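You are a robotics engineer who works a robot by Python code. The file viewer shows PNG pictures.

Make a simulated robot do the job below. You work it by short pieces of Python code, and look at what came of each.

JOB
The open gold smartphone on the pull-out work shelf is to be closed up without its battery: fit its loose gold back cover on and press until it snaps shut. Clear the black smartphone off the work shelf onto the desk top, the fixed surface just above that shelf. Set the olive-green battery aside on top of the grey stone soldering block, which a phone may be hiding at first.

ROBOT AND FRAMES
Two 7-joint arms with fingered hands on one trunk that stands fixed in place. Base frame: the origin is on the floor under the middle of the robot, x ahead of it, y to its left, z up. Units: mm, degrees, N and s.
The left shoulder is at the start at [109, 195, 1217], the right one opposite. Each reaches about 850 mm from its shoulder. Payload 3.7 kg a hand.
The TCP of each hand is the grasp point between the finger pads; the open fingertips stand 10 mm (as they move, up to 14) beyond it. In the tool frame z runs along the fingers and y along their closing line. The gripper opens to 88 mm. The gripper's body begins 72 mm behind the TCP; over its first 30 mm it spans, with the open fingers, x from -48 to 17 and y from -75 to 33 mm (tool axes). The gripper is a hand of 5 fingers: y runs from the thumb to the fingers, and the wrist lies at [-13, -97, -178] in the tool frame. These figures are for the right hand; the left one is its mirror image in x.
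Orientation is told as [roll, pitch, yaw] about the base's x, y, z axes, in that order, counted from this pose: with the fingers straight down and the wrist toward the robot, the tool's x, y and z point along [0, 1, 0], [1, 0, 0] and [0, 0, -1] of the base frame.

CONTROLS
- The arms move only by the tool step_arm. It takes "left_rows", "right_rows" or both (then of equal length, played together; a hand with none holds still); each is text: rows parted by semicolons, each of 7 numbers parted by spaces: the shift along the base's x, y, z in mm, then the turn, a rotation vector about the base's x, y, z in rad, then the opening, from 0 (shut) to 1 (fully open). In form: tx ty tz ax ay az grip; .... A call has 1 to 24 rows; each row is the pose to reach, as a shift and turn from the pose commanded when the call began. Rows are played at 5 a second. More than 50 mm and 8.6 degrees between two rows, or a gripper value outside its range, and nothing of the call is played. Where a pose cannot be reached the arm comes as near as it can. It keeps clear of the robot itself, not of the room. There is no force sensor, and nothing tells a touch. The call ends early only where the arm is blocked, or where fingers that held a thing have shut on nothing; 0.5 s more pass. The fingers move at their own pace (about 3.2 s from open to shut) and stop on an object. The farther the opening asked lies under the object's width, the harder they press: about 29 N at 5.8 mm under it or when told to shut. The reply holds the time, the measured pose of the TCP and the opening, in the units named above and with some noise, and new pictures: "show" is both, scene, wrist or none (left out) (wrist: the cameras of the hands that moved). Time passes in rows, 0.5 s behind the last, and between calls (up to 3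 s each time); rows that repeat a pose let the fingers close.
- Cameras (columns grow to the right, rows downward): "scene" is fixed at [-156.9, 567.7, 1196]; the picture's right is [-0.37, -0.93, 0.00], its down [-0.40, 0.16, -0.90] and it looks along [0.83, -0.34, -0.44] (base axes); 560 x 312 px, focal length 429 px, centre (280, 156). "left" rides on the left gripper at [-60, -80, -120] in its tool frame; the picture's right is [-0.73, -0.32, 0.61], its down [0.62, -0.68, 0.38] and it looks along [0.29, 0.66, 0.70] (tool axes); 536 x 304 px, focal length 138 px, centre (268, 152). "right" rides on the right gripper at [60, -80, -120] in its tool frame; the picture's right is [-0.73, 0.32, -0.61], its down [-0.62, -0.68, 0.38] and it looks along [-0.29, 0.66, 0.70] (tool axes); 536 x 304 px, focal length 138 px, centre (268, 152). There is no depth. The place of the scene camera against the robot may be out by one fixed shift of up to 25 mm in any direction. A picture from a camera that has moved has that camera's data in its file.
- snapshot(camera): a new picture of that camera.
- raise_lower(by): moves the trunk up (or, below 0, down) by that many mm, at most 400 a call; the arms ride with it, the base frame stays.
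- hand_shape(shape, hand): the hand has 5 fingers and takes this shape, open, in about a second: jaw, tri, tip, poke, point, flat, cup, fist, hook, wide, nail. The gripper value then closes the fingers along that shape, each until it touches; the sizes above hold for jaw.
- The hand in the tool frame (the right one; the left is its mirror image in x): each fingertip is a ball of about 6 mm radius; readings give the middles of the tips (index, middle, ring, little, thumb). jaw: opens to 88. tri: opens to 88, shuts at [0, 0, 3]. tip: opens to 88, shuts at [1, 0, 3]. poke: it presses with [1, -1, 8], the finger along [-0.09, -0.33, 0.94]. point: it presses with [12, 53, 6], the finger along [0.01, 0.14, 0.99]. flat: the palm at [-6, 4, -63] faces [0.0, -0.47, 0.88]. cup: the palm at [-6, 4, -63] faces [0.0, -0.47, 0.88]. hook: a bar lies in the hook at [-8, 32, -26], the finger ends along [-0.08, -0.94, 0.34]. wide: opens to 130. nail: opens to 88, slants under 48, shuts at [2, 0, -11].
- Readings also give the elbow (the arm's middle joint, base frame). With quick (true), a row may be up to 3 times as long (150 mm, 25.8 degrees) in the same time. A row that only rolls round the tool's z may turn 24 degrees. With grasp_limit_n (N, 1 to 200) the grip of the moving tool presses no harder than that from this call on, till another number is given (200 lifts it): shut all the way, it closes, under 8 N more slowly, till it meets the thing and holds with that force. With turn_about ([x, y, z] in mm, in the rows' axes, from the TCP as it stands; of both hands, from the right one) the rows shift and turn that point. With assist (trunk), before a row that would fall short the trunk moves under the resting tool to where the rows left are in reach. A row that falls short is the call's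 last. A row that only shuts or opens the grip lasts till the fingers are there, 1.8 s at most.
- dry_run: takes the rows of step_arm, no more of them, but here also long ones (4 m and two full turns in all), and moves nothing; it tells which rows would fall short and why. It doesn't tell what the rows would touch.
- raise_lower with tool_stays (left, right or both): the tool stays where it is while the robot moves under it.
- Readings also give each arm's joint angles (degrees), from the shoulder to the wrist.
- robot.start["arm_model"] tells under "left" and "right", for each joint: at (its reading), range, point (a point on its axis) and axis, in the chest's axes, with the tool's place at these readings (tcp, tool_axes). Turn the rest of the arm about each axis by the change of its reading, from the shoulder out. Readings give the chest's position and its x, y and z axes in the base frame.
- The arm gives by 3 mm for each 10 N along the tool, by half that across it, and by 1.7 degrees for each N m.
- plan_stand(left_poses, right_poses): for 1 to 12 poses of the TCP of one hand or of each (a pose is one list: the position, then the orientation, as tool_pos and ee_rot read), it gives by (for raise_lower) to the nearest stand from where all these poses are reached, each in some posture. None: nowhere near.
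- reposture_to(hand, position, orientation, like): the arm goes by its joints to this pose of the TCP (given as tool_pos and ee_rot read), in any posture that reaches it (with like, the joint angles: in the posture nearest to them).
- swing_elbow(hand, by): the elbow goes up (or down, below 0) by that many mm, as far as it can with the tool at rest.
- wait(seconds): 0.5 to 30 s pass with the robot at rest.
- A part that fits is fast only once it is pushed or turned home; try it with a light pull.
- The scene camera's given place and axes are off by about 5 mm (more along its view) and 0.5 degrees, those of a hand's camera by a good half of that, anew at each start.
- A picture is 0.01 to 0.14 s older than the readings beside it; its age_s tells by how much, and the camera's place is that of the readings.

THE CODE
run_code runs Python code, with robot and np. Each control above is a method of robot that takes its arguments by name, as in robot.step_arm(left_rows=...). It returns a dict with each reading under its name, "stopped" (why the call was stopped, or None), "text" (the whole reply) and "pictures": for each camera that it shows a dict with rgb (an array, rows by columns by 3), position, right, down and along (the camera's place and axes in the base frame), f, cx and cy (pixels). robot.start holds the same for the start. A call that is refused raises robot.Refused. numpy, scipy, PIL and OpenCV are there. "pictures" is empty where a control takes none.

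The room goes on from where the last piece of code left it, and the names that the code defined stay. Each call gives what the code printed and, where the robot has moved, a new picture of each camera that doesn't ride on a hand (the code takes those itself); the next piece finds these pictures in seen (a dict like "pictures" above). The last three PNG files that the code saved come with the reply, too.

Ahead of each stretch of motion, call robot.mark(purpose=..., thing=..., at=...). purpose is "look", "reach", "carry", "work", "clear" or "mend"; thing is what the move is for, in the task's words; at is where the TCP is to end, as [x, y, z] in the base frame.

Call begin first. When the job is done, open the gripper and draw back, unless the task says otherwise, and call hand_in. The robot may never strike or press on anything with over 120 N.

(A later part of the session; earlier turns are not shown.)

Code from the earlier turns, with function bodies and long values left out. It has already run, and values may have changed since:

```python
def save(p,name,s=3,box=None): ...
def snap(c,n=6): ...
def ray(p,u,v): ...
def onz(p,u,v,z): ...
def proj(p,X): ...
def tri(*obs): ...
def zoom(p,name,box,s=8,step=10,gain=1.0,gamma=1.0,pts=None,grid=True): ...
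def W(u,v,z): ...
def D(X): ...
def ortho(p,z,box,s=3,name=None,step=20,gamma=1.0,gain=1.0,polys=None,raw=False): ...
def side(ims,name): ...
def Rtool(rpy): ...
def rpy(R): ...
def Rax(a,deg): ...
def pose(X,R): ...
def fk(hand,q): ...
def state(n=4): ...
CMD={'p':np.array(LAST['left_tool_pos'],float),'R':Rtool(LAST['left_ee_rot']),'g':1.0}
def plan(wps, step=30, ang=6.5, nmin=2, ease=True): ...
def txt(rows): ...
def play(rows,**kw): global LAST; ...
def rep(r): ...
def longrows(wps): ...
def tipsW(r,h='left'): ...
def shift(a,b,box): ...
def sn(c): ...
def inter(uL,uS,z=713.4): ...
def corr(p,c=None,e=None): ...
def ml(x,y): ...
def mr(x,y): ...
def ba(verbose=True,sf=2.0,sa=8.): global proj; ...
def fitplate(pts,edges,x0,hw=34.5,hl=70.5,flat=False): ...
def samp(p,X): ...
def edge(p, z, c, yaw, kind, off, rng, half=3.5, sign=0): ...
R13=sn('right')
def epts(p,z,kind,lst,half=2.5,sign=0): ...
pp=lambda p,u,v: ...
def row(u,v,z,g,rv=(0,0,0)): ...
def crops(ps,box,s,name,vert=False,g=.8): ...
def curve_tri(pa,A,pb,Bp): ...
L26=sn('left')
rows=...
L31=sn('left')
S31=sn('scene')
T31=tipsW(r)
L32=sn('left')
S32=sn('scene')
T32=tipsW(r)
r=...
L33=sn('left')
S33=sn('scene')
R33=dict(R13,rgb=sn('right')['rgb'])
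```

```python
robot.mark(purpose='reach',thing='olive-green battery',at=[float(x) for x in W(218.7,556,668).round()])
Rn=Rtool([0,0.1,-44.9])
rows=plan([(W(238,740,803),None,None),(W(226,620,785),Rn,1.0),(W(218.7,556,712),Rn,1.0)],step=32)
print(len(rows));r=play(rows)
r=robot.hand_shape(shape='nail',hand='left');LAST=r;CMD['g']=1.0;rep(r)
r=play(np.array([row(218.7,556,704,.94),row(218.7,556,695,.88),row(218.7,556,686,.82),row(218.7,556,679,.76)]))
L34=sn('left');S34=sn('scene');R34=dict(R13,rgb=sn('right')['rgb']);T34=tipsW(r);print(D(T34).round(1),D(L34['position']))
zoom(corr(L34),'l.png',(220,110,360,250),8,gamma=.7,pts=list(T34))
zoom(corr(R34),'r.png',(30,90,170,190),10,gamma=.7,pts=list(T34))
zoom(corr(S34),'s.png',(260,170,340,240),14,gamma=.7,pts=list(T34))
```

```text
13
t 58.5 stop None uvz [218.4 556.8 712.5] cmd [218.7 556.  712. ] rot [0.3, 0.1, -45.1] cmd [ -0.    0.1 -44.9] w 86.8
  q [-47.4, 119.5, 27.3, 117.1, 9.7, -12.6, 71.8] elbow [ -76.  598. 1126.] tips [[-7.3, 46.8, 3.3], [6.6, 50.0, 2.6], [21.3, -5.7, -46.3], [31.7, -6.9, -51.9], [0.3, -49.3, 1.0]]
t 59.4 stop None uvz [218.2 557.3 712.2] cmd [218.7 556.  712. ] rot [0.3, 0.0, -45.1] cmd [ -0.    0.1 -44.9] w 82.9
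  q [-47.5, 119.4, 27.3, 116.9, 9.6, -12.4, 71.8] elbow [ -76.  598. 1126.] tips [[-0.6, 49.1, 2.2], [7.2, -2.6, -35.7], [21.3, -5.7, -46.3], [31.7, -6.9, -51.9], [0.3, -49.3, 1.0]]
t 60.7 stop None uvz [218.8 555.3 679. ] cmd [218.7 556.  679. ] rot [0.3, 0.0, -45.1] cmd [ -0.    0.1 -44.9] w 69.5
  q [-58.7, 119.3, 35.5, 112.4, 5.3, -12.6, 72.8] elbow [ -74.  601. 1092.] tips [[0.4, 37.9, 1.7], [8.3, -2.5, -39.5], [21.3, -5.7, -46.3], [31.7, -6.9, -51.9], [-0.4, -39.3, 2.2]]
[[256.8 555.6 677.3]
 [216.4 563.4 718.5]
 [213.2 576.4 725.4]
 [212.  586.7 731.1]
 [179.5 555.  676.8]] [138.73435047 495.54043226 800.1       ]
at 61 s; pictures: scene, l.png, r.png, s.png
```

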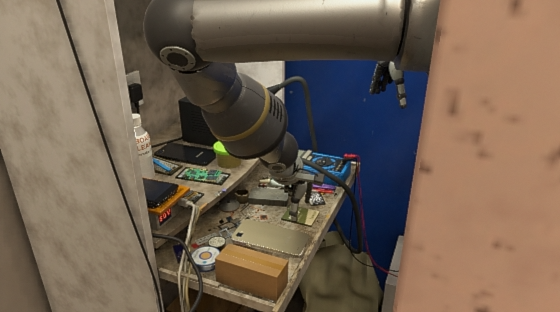

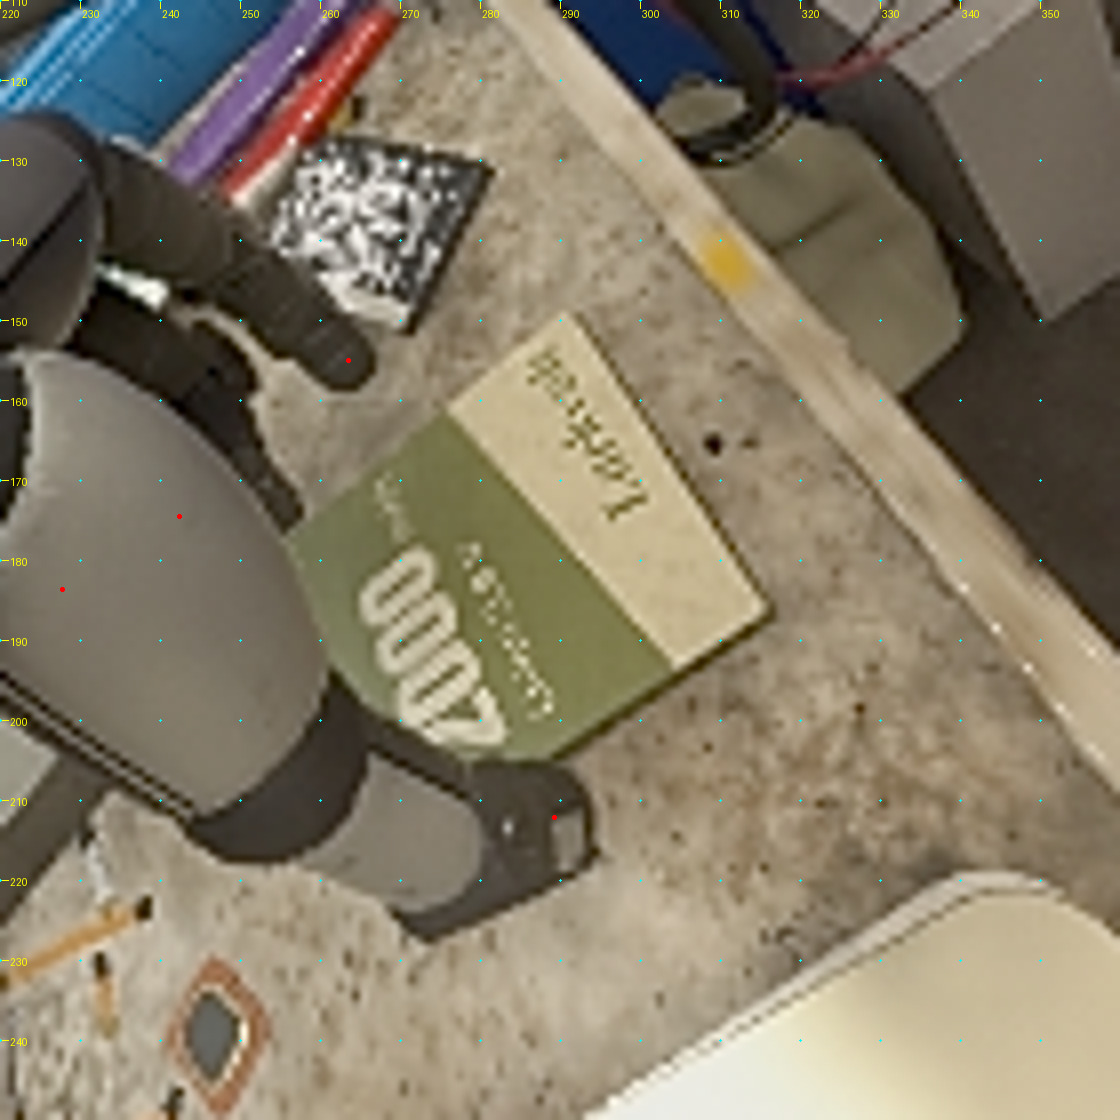

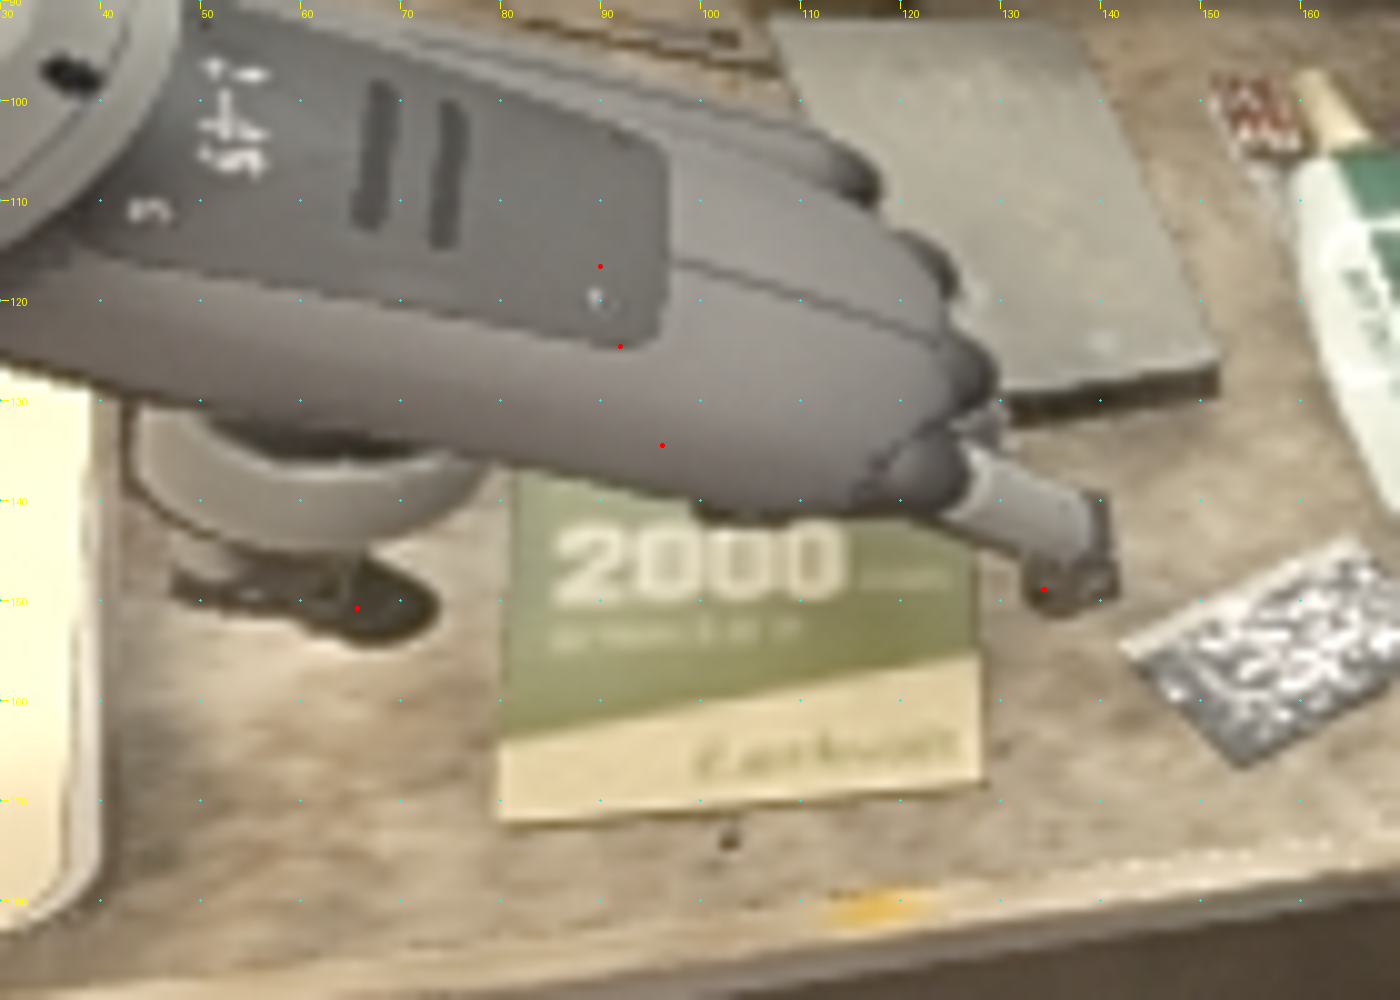

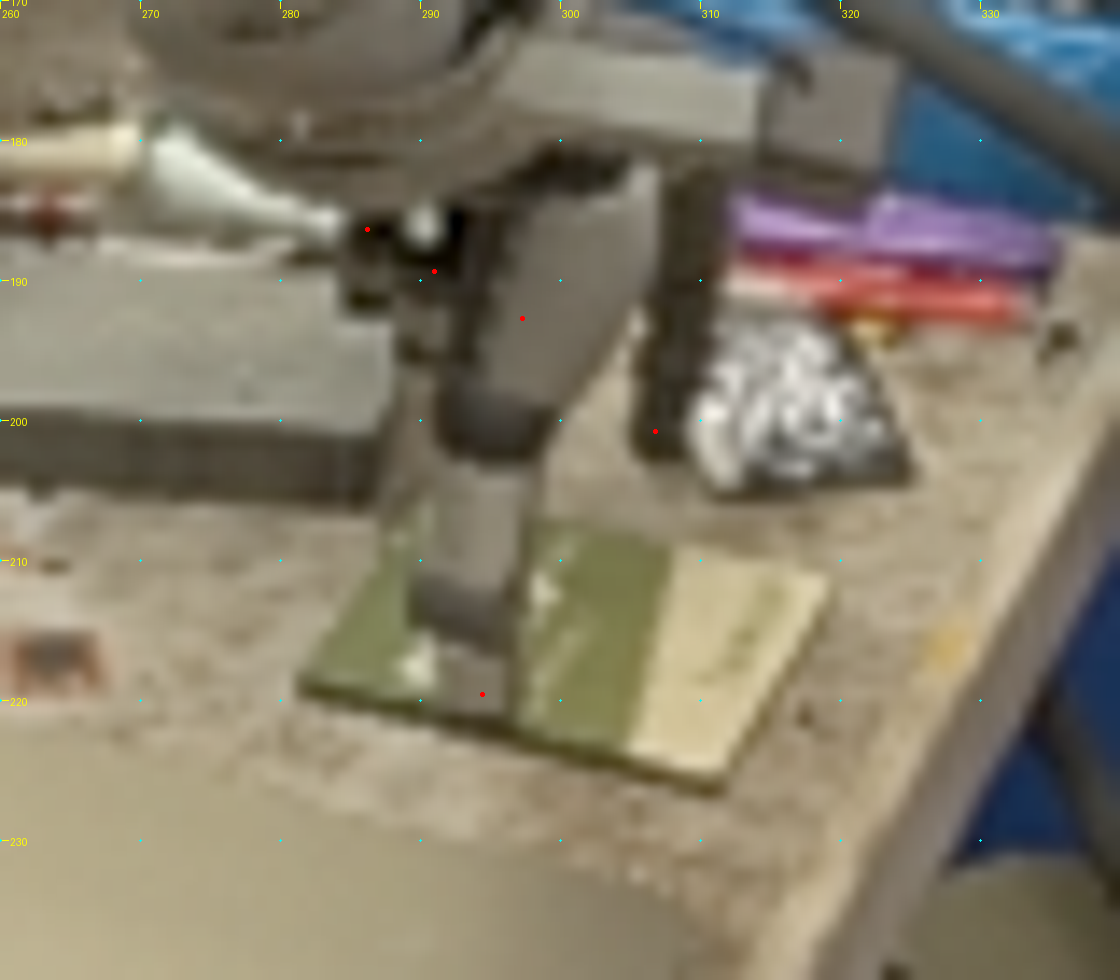

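```python
a=corr(L34);c=(218.7,556.2)
print([edge(a,664.4,c,0,'x',-28.2,(-30,-21),2.5,1),edge(a,664.4,c,0,'x',28.2,(-30,-12),2.5,-1),edge(a,664.4,c,0,'y',-33.8,(-22,-5),2.5,1),edge(a,664.4,c,0,'y',-33.8,(5,22),2.5,1)])
robot.mark(purpose='reach',thing='olive-green battery',at=[float(x) for x in W(218.9,556.5,668).round()])
r=play(np.array([row(218.9,556.5,673,.76),row(218.9,556.5,669.5,.76),row(218.9,556.5,667.3,.76)]))
L35=sn('left');print(D(tipsW(r)).round(1)[[0,4]],D(L35['position']))
```

```text
[-28.3, 28.0, -33.1, -33.1]
t 61.8 stop None uvz [219.1 555.9 668.6] cmd [218.9 556.5 667.3] rot [0.3, 0.0, -45.1] cmd [ -0.    0.1 -44.9] w 66.5
  q [-62.4, 119.5, 38.3, 110.4, 3.8, -12.1, 73.2] elbow [ -70.  600. 1086.] tips [[0.0, 38.8, 1.1], [8.1, -2.6, -39.1], [21.3, -7.0, -45.5], [30.0, -7.0, -52.0], [0.3, -39.9, 0.0]]
[[257.9 555.8 667.5]
 [179.2 556.2 668.6]] [138.9464825 496.035407  787.6      ]
at 62 s; pictures: scene
```

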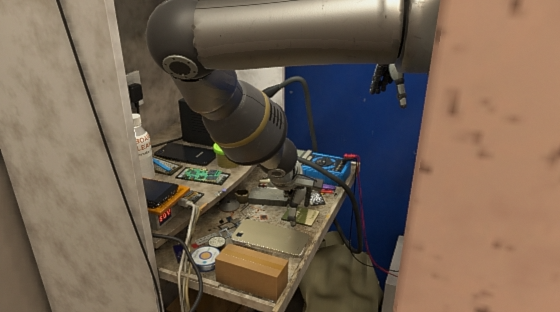

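```python
r=play(np.array([row(218.9,556.5,667.3,0)]),grasp_limit_n=5)
L36=sn('left');S36=sn('scene');R36=dict(R13,rgb=sn('right')['rgb']);T36=tipsW(r);print(D(T36).round(1)[[0,4]],D(L36['position']))
crops([L35,L36],(225,120,335,245),7,'l.png',g=.7)
zoom(corr(R36),'r.png',(30,110,170,190),9,gamma=.7,pts=list(T36))
zoom(corr(S36),'s.png',(260,180,340,240),12,gamma=.7,pts=list(T36))
```

```text
t 64.9 stop None uvz [218.9 555.9 668.7] cmd [218.9 556.5 667.3] rot [0.3, 0.0, -45.1] cmd [ -0.    0.1 -44.9] w 0.0
  q [-62.3, 119.5, 38.2, 110.5, 3.9, -12.1, 73.2] elbow [ -70.  600. 1086.] tips [[-3.7, 2.9, -9.8], [7.5, -2.8, -40.5], [21.3, -7.0, -45.5], [30.0, -7.0, -52.0], [-2.2, -7.0, -11.0]]
[[221.8 552.2 678.5]
 [211.9 553.7 679.7]] [138.87577183 496.10611768 787.8       ]
at 65 s; pictures: scene, l.png, r.png, s.png
```

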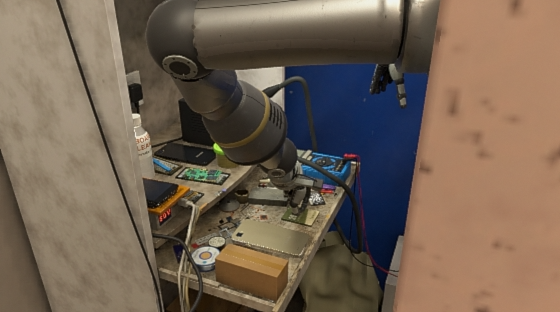

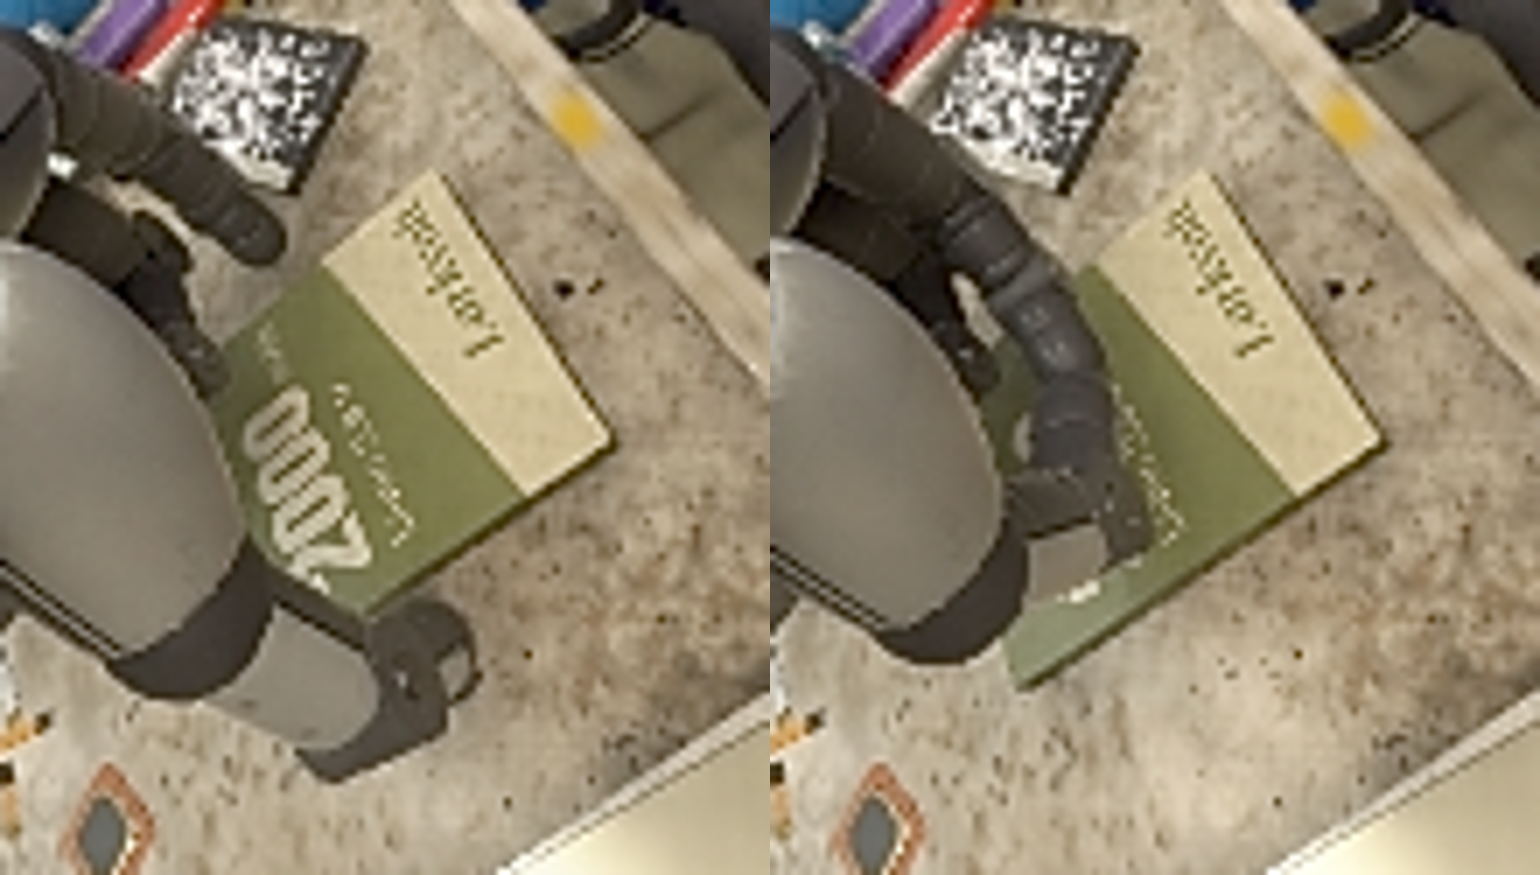

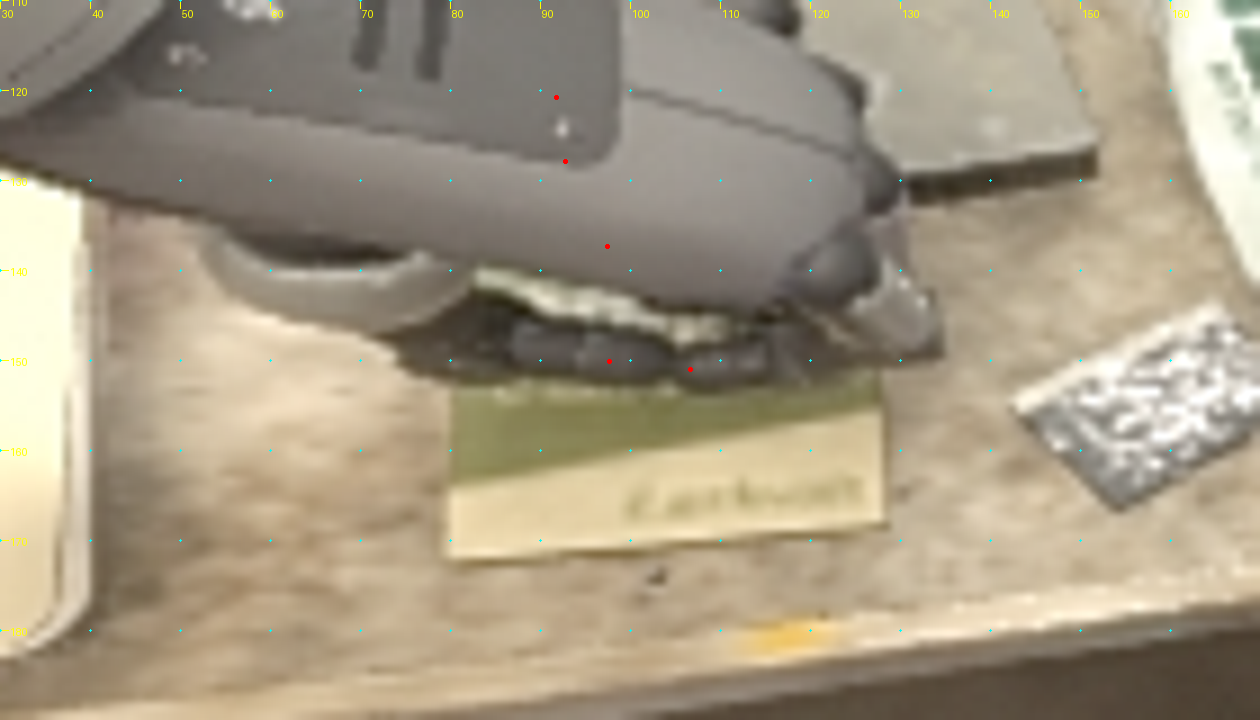

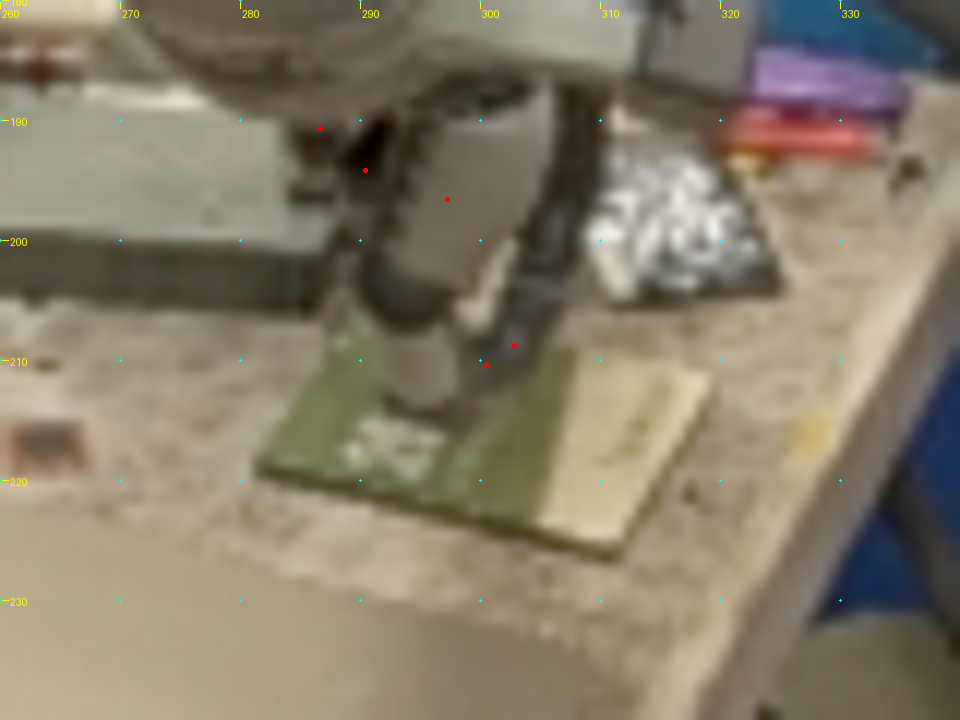

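```python
robot.mark(purpose='mend',thing='olive-green battery',at=[float(x) for x in W(218.9,557,661).round()])
r=play(np.array([row(218.9,556.5,667.3,.63)]))
L37=sn('left');R37=dict(R13,rgb=sn('right')['rgb']);S37=sn('scene');T37=tipsW(r)
zoom(corr(L37),'l.png',(225,120,335,245),8,gamma=.6,pts=list(T37))
zoom(corr(R37),'r.png',(30,110,170,190),9,gamma=.6,pts=list(T37))
```

```text
t 65.6 stop None uvz [218.9 555.9 668.7] cmd [218.9 556.5 667.3] rot [0.3, 0.0, -45.1] cmd [ -0.    0.1 -44.9] w 56.1
  q [-62.3, 119.5, 38.2, 110.5, 3.9, -12.1, 73.2] elbow [ -70.  600. 1086.] tips [[0.0, 32.2, -6.1], [7.5, -2.8, -40.5], [20.1, -5.9, -47.3], [30.5, -7.1, -52.0], [0.1, -32.6, -6.7]]
at 66 s; pictures: scene, l.png, r.png
```

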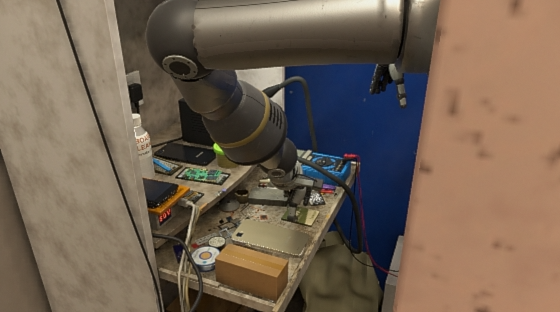

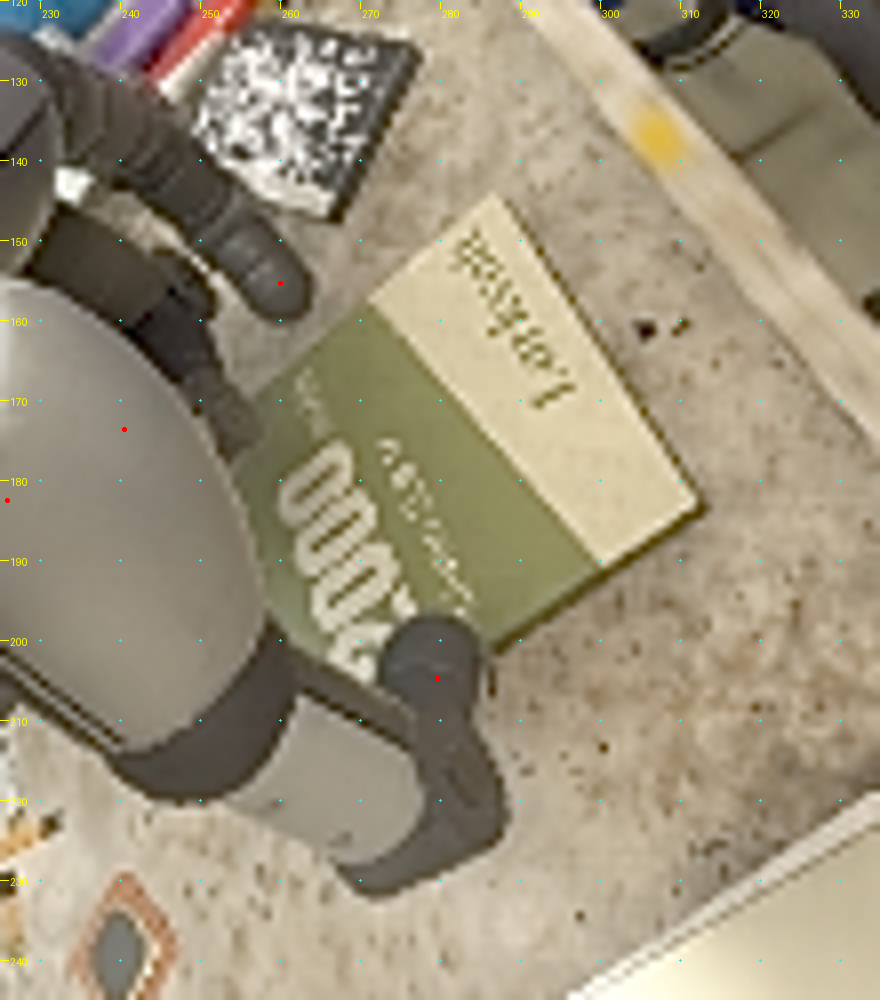

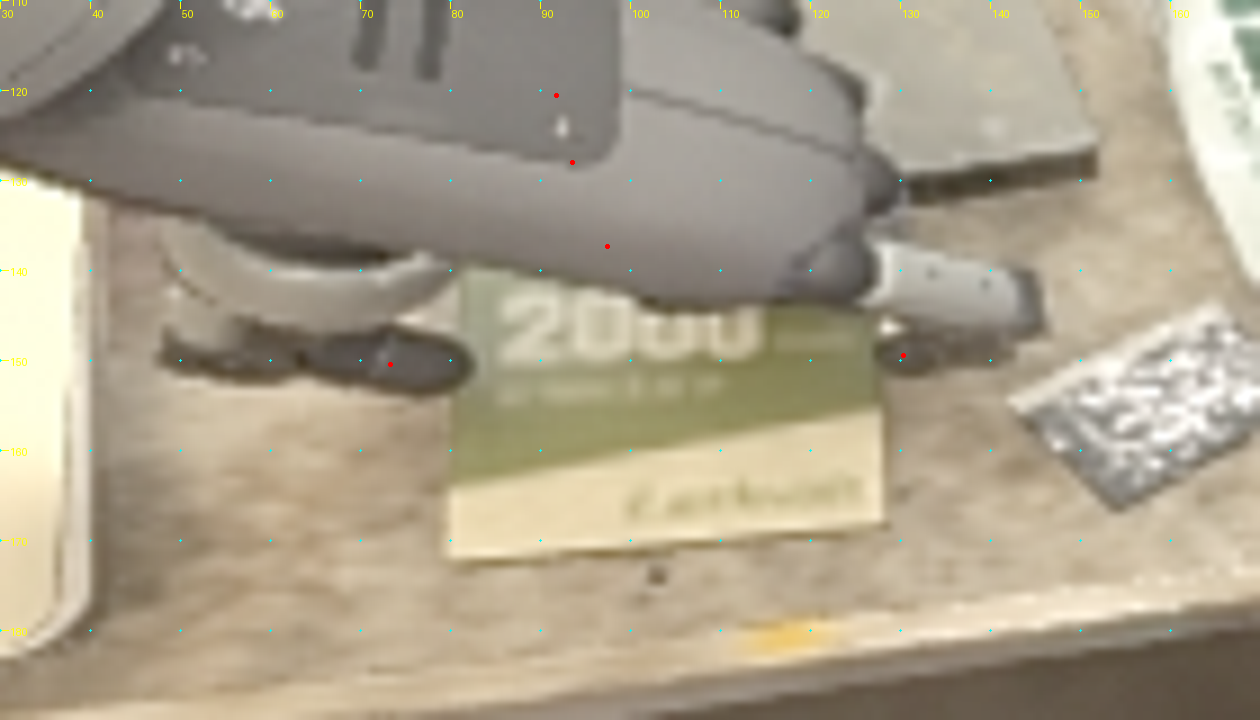

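```python
robot.mark(purpose='mend',thing='olive-green battery',at=[float(x) for x in W(218.9,557.3,661).round()])
r=play(np.array([row(218.7,557.2,667.3,.72),row(218.7,557.2,664,.72),row(218.7,557.2,661,.72)]))
L38=sn('left');R38=dict(R13,rgb=sn('right')['rgb']);T38=tipsW(r);print(D(T38).round(1)[[0,4]],D(L38['position']))
zoom(corr(L38),'l.png',(225,120,335,245),8,gamma=.6,pts=list(T38))
zoom(corr(R38),'r.png',(30,110,170,190),9,gamma=.6,pts=list(T38))
```

```text
t 66.8 stop None uvz [219.  556.7 665.6] cmd [218.7 557.2 661. ] rot [0.3, -0.1, -45.0] cmd [ -0.    0.1 -44.9] w 62.5
  q [-63.5, 119.7, 39.1, 109.7, 3.5, -11.9, 73.4] elbow [ -70.  600. 1080.] tips [[0.1, 36.0, -1.2], [7.5, -2.8, -40.5], [20.7, -6.7, -46.2], [30.5, -7.1, -52.0], [0.1, -40.1, -3.3]]
[[255.  556.8 666.9]
 [178.9 556.8 668.8]] [139.58287861 496.38896039 785.2       ]
at 67 s; pictures: scene, l.png, r.png
```

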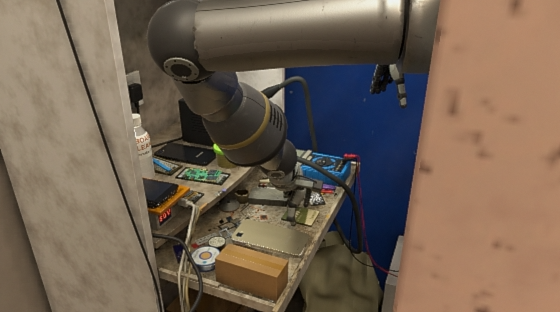

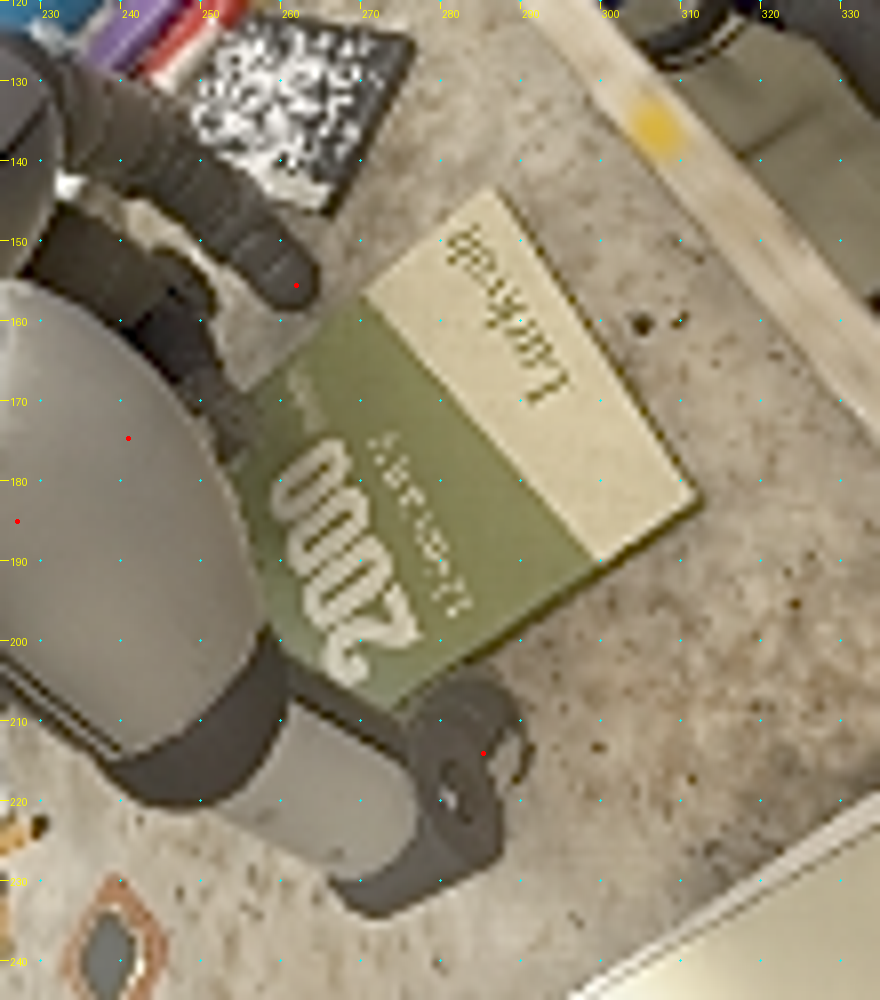

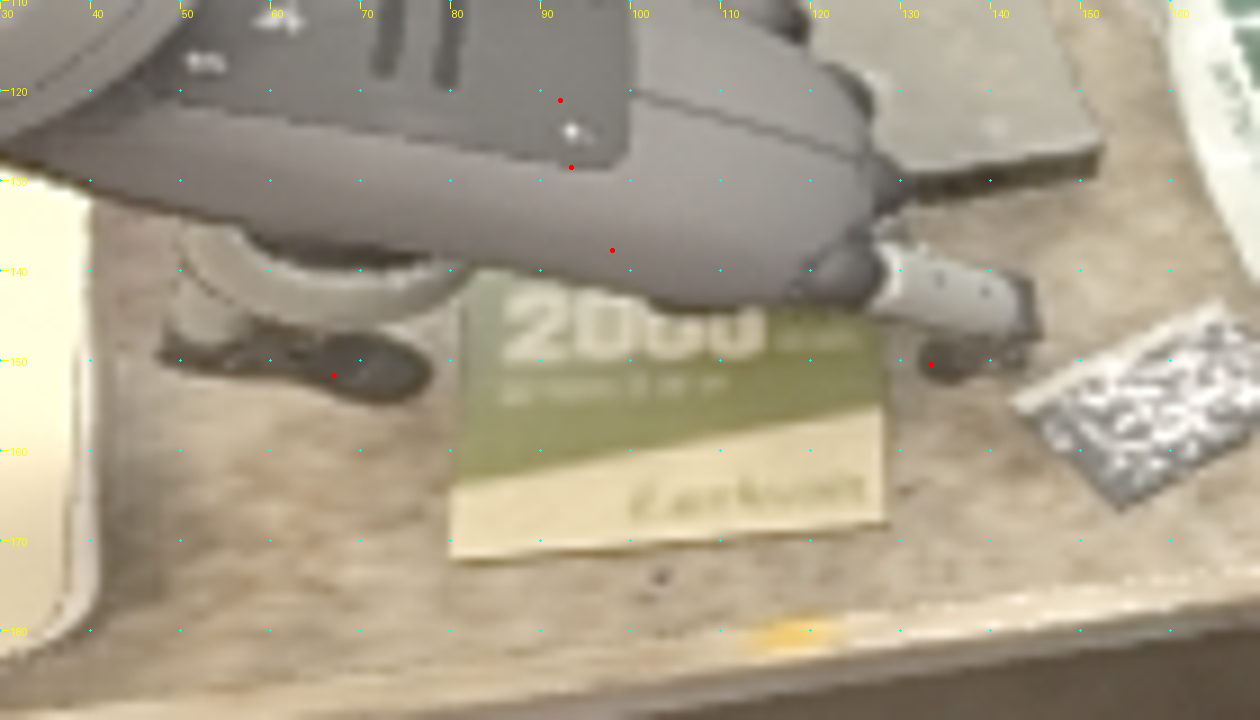

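```python
robot.mark(purpose='reach',thing='olive-green battery',at=[float(x) for x in W(218.9,557.2,661).round()])
r=play(np.array([row(218.9,557.2,660,.68),row(218.9,557.2,658.8,.63),row(218.9,557.2,658.2,.58),row(218.9,557.2,658.2,.5)]),grasp_limit_n=5)
L39=sn('left');R39=dict(R13,rgb=sn('right')['rgb']);S39=sn('scene');T39=tipsW(r);print(D(T39).round(1)[[0,4]],D(L39['position']))
crops([L38,L39],(225,120,335,245),7,'l.png',g=.6)
zoom(corr(R39),'r.png',(30,110,170,190),9,gamma=.6,pts=list(T39))
zoom(corr(S39),'s.png',(260,180,340,240),12,gamma=.7,pts=list(T39))
```

```text
t 67.9 stop None uvz [221.1 557.7 663.1] cmd [218.9 557.2 658.2] rot [0.3, -0.4, -45.1] cmd [ -0.    0.1 -44.9] w 59.8
  q [-64.3, 119.6, 39.9, 109.5, 3.0, -11.7, 73.4] elbow [ -73.  598. 1077.] tips [[-0.1, 33.2, -3.2], [8.0, -2.6, -46.4], [20.9, -6.4, -52.3], [30.2, -6.0, -57.1], [0.7, -33.9, -5.2]]
[[254.3 557.5 666.5]
 [187.2 558.4 668.1]] [139.72429996 497.6617526  783.6       ]
at 68 s; pictures: scene, l.png, r.png, s.png
```

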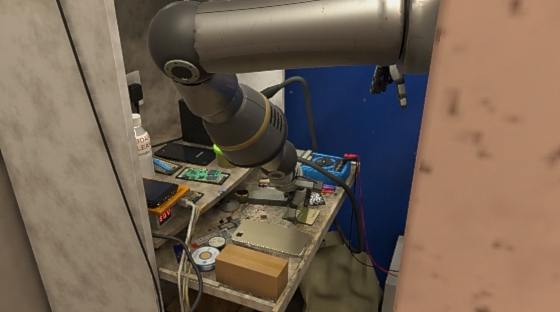

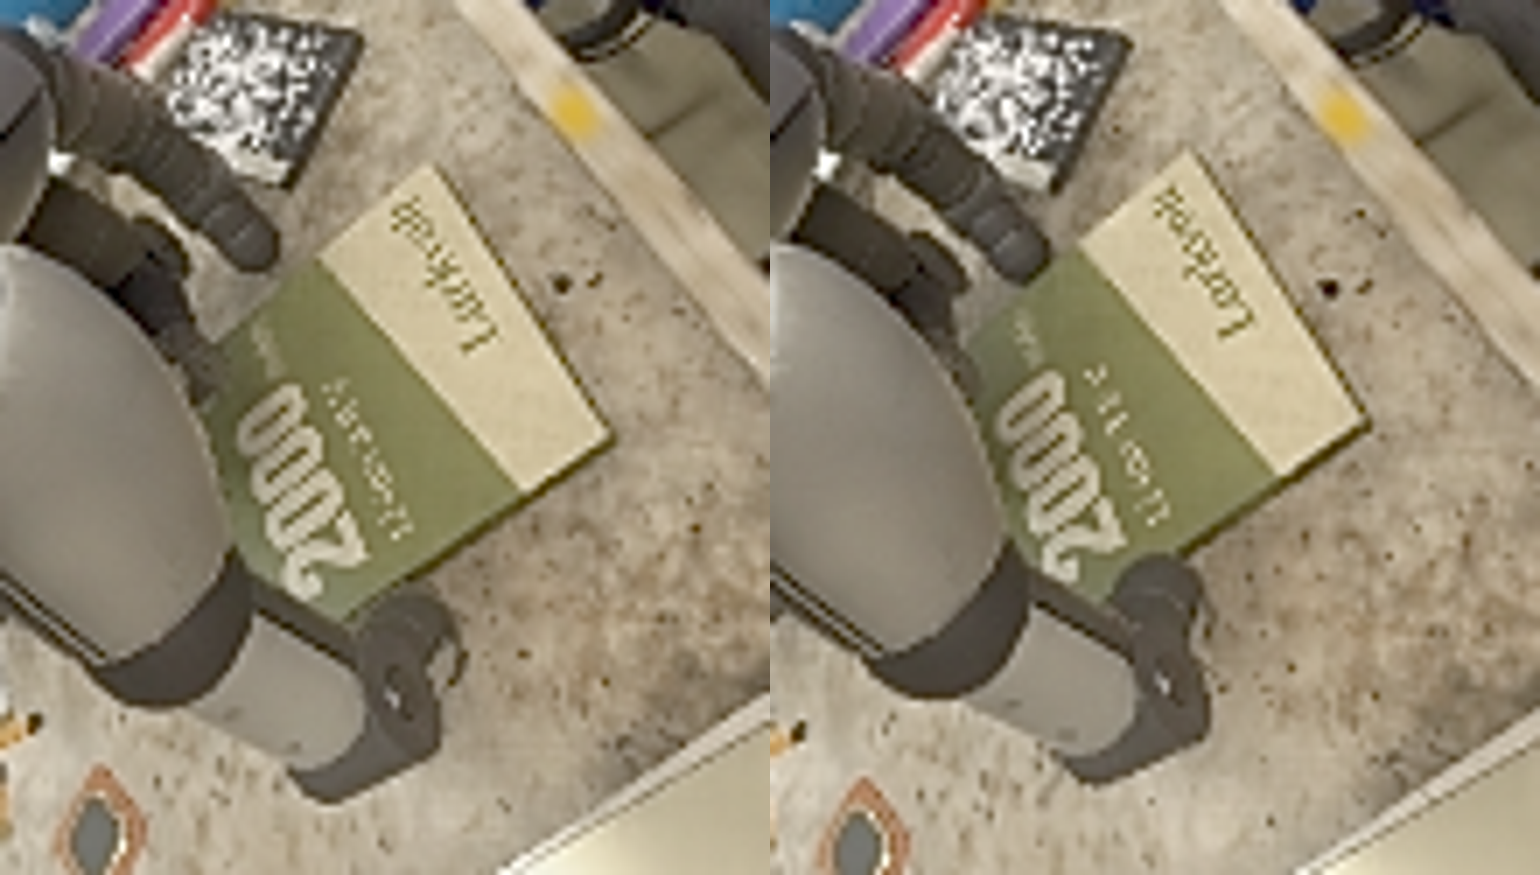

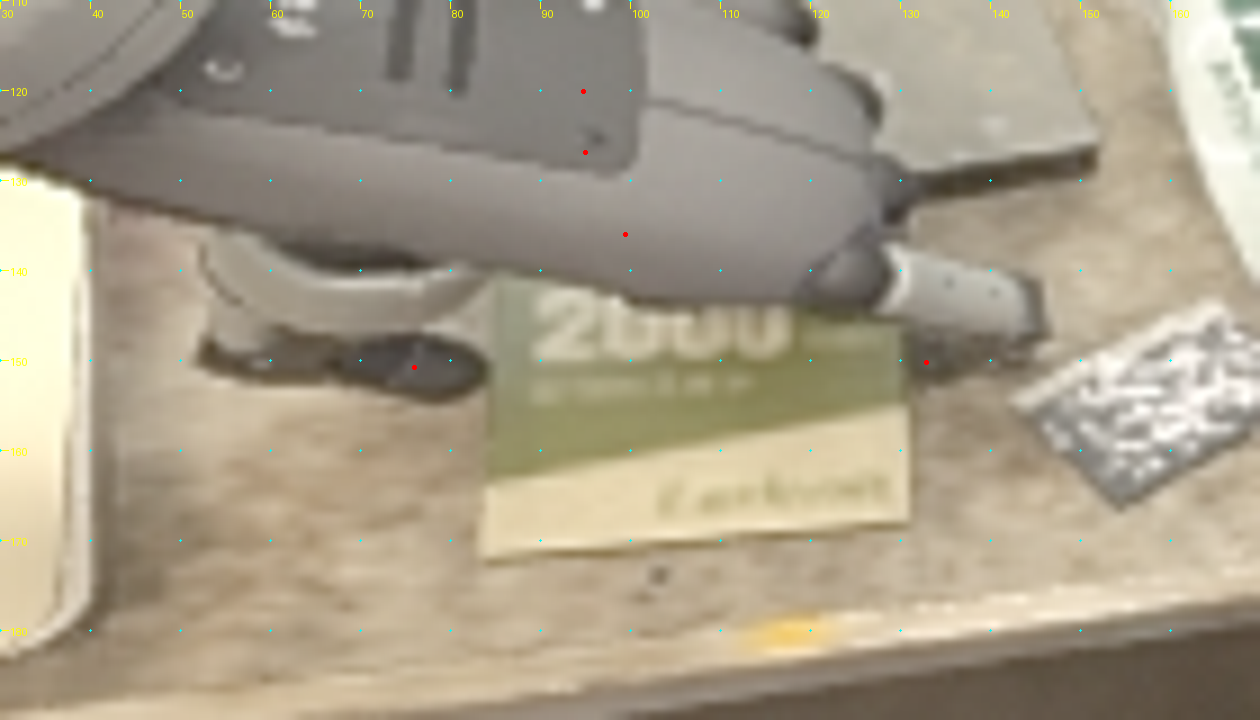

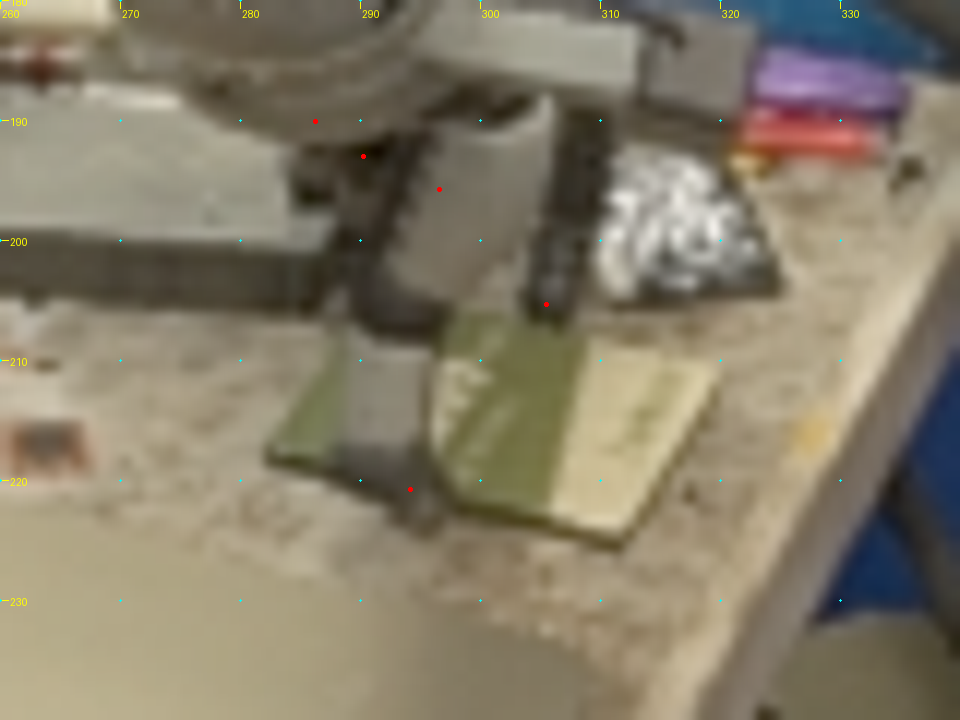

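```python
robot.mark(purpose='carry',thing='olive-green battery',at=[float(x) for x in W(255,640,678).round()])
r=play(np.array([row(219.3,557.2,664,.5),row(219.5,557.2,670,.5),row(219.5,557.2,676,.5)]))
L40=sn('left');R40=dict(R13,rgb=sn('right')['rgb']);S40=sn('scene');T40=tipsW(r);print(D(T40).round(1)[[0,4]],D(L40['position']))
crops([L39,L40],(225,120,335,245),7,'l.png',g=.6)
zoom(corr(S40),'s.png',(260,180,340,240),12,gamma=.7,pts=list(T40))
```

```text
t 69.0 stop None uvz [219.3 557.6 675.2] cmd [219.5 557.2 676. ] rot [0.2, 0.0, -45.0] cmd [ -0.    0.1 -44.9] w 54.3
  q [-59.6, 119.4, 36.3, 111.6, 5.2, -12.2, 72.7] elbow [ -73.  601. 1090.] tips [[0.4, 30.1, -7.3], [8.1, -4.3, -43.6], [21.4, -6.4, -49.6], [30.9, -7.3, -54.8], [-0.6, -30.4, -8.5]]
[[249.4 557.9 682.5]
 [188.9 556.9 683.7]] [138.9464825  496.88393514 795.7       ]
at 69 s; pictures: scene, l.png, s.png
```

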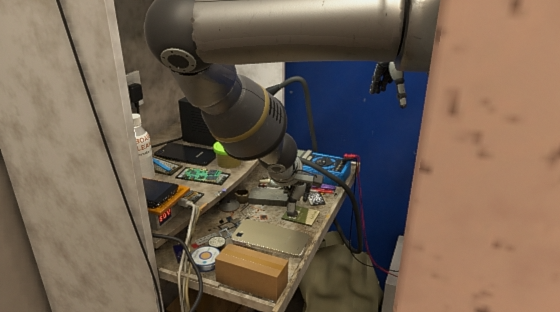

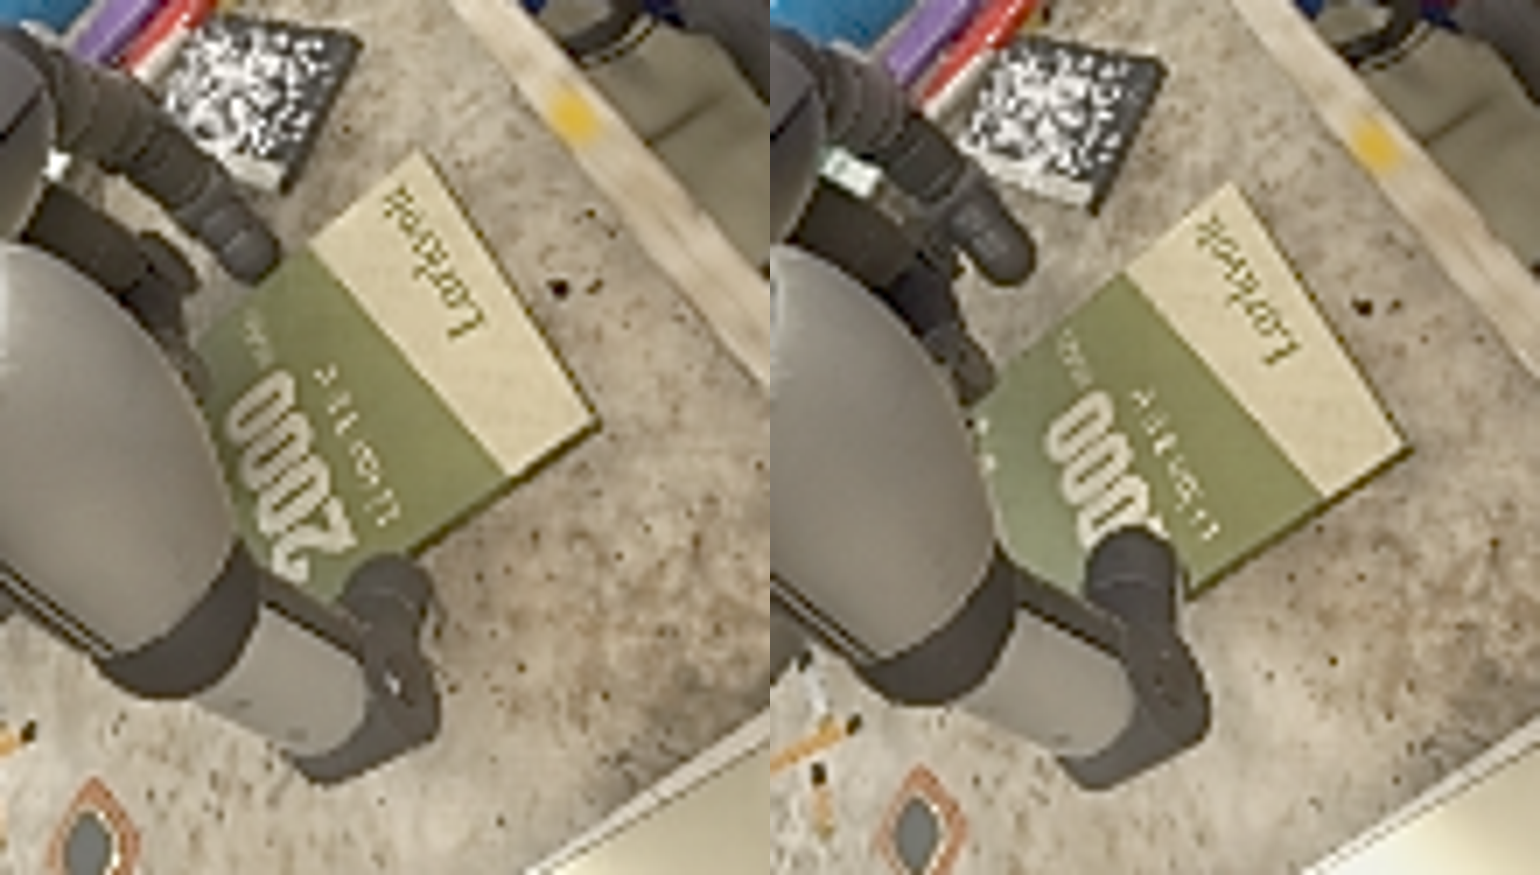

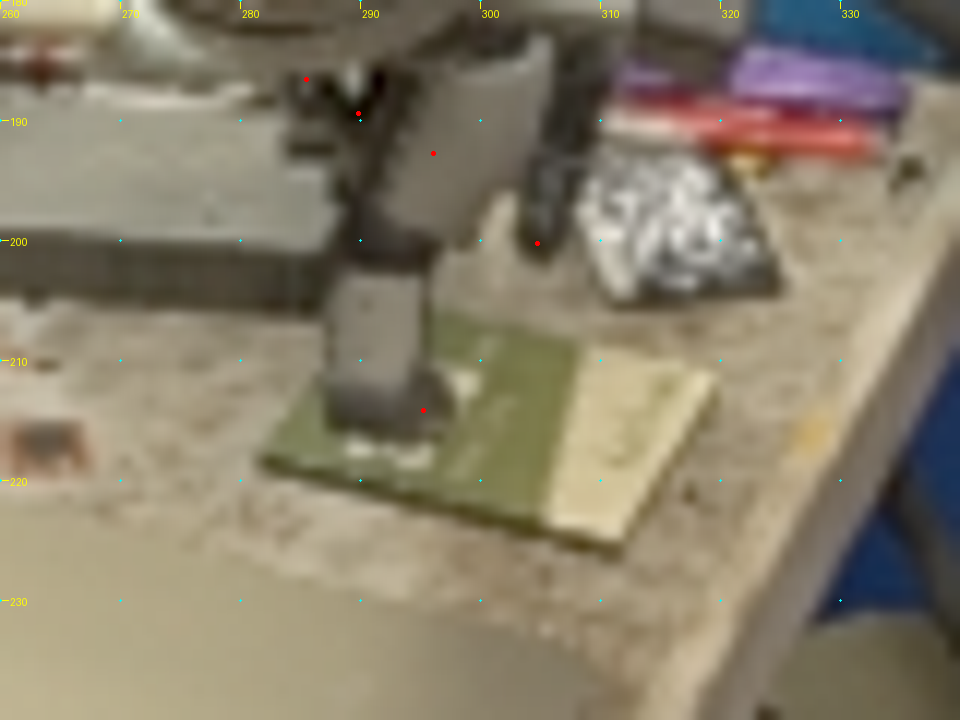

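```python
L41=sn('left');R41=dict(R13,rgb=sn('right')['rgb'])
crops([L40,L41],(225,120,335,245),6,'l.png',g=.6)
a=corr(L41);c=(221.5,556.7)
print([edge(a,664.4,c,0,'x',-28.2,(-30,-21),3,1),edge(a,664.4,c,0,'x',28.2,(-30,-12),3,-1),edge(a,664.4,c,0,'y',-33.8,(-22,-5),2.5,1),edge(a,664.4,c,0,'y',-33.8,(5,22),2.5,1)])
R45=Rtool([0,0,45]);R0_=Rtool([0,0,0]);Rpl=Rtool([0,0,-30])
print(robot.dry_run(left_rows=txt(longrows([(W(221,556,700),R0_),(W(221,556,690),R45),(W(221,556,666),R45),(W(221,556,700),R45),(W(238,595,705),R0_),(W(255,640,700),Rpl),(W(255,640,683),Rpl)])))['text'])
print(robot.dry_run(left_rows=txt(plan([(W(221,556,700),R0_,None),(W(221,556,685),R45,None)],ang=7.5)))['text'])
```

```text
[-30.2, 25.7, -34.5, -34.6]
every row is in reach
left fingertips at the last pose, as now bent (base frame): [[659.0, 257.0, 692.0], [634.0, 281.0, 723.0], [638.0, 293.0, 730.0], [642.0, 303.0, 735.0], [606.0, 288.0, 693.0]]
every row is in reach
left fingertips at the last pose, as now bent (base frame): [[571.0, 258.0, 694.0], [542.0, 240.0, 725.0], [530.0, 248.0, 732.0], [523.0, 254.0, 737.0], [528.0, 215.0, 695.0]]
at 69 s; pictures: scene, l.png
```

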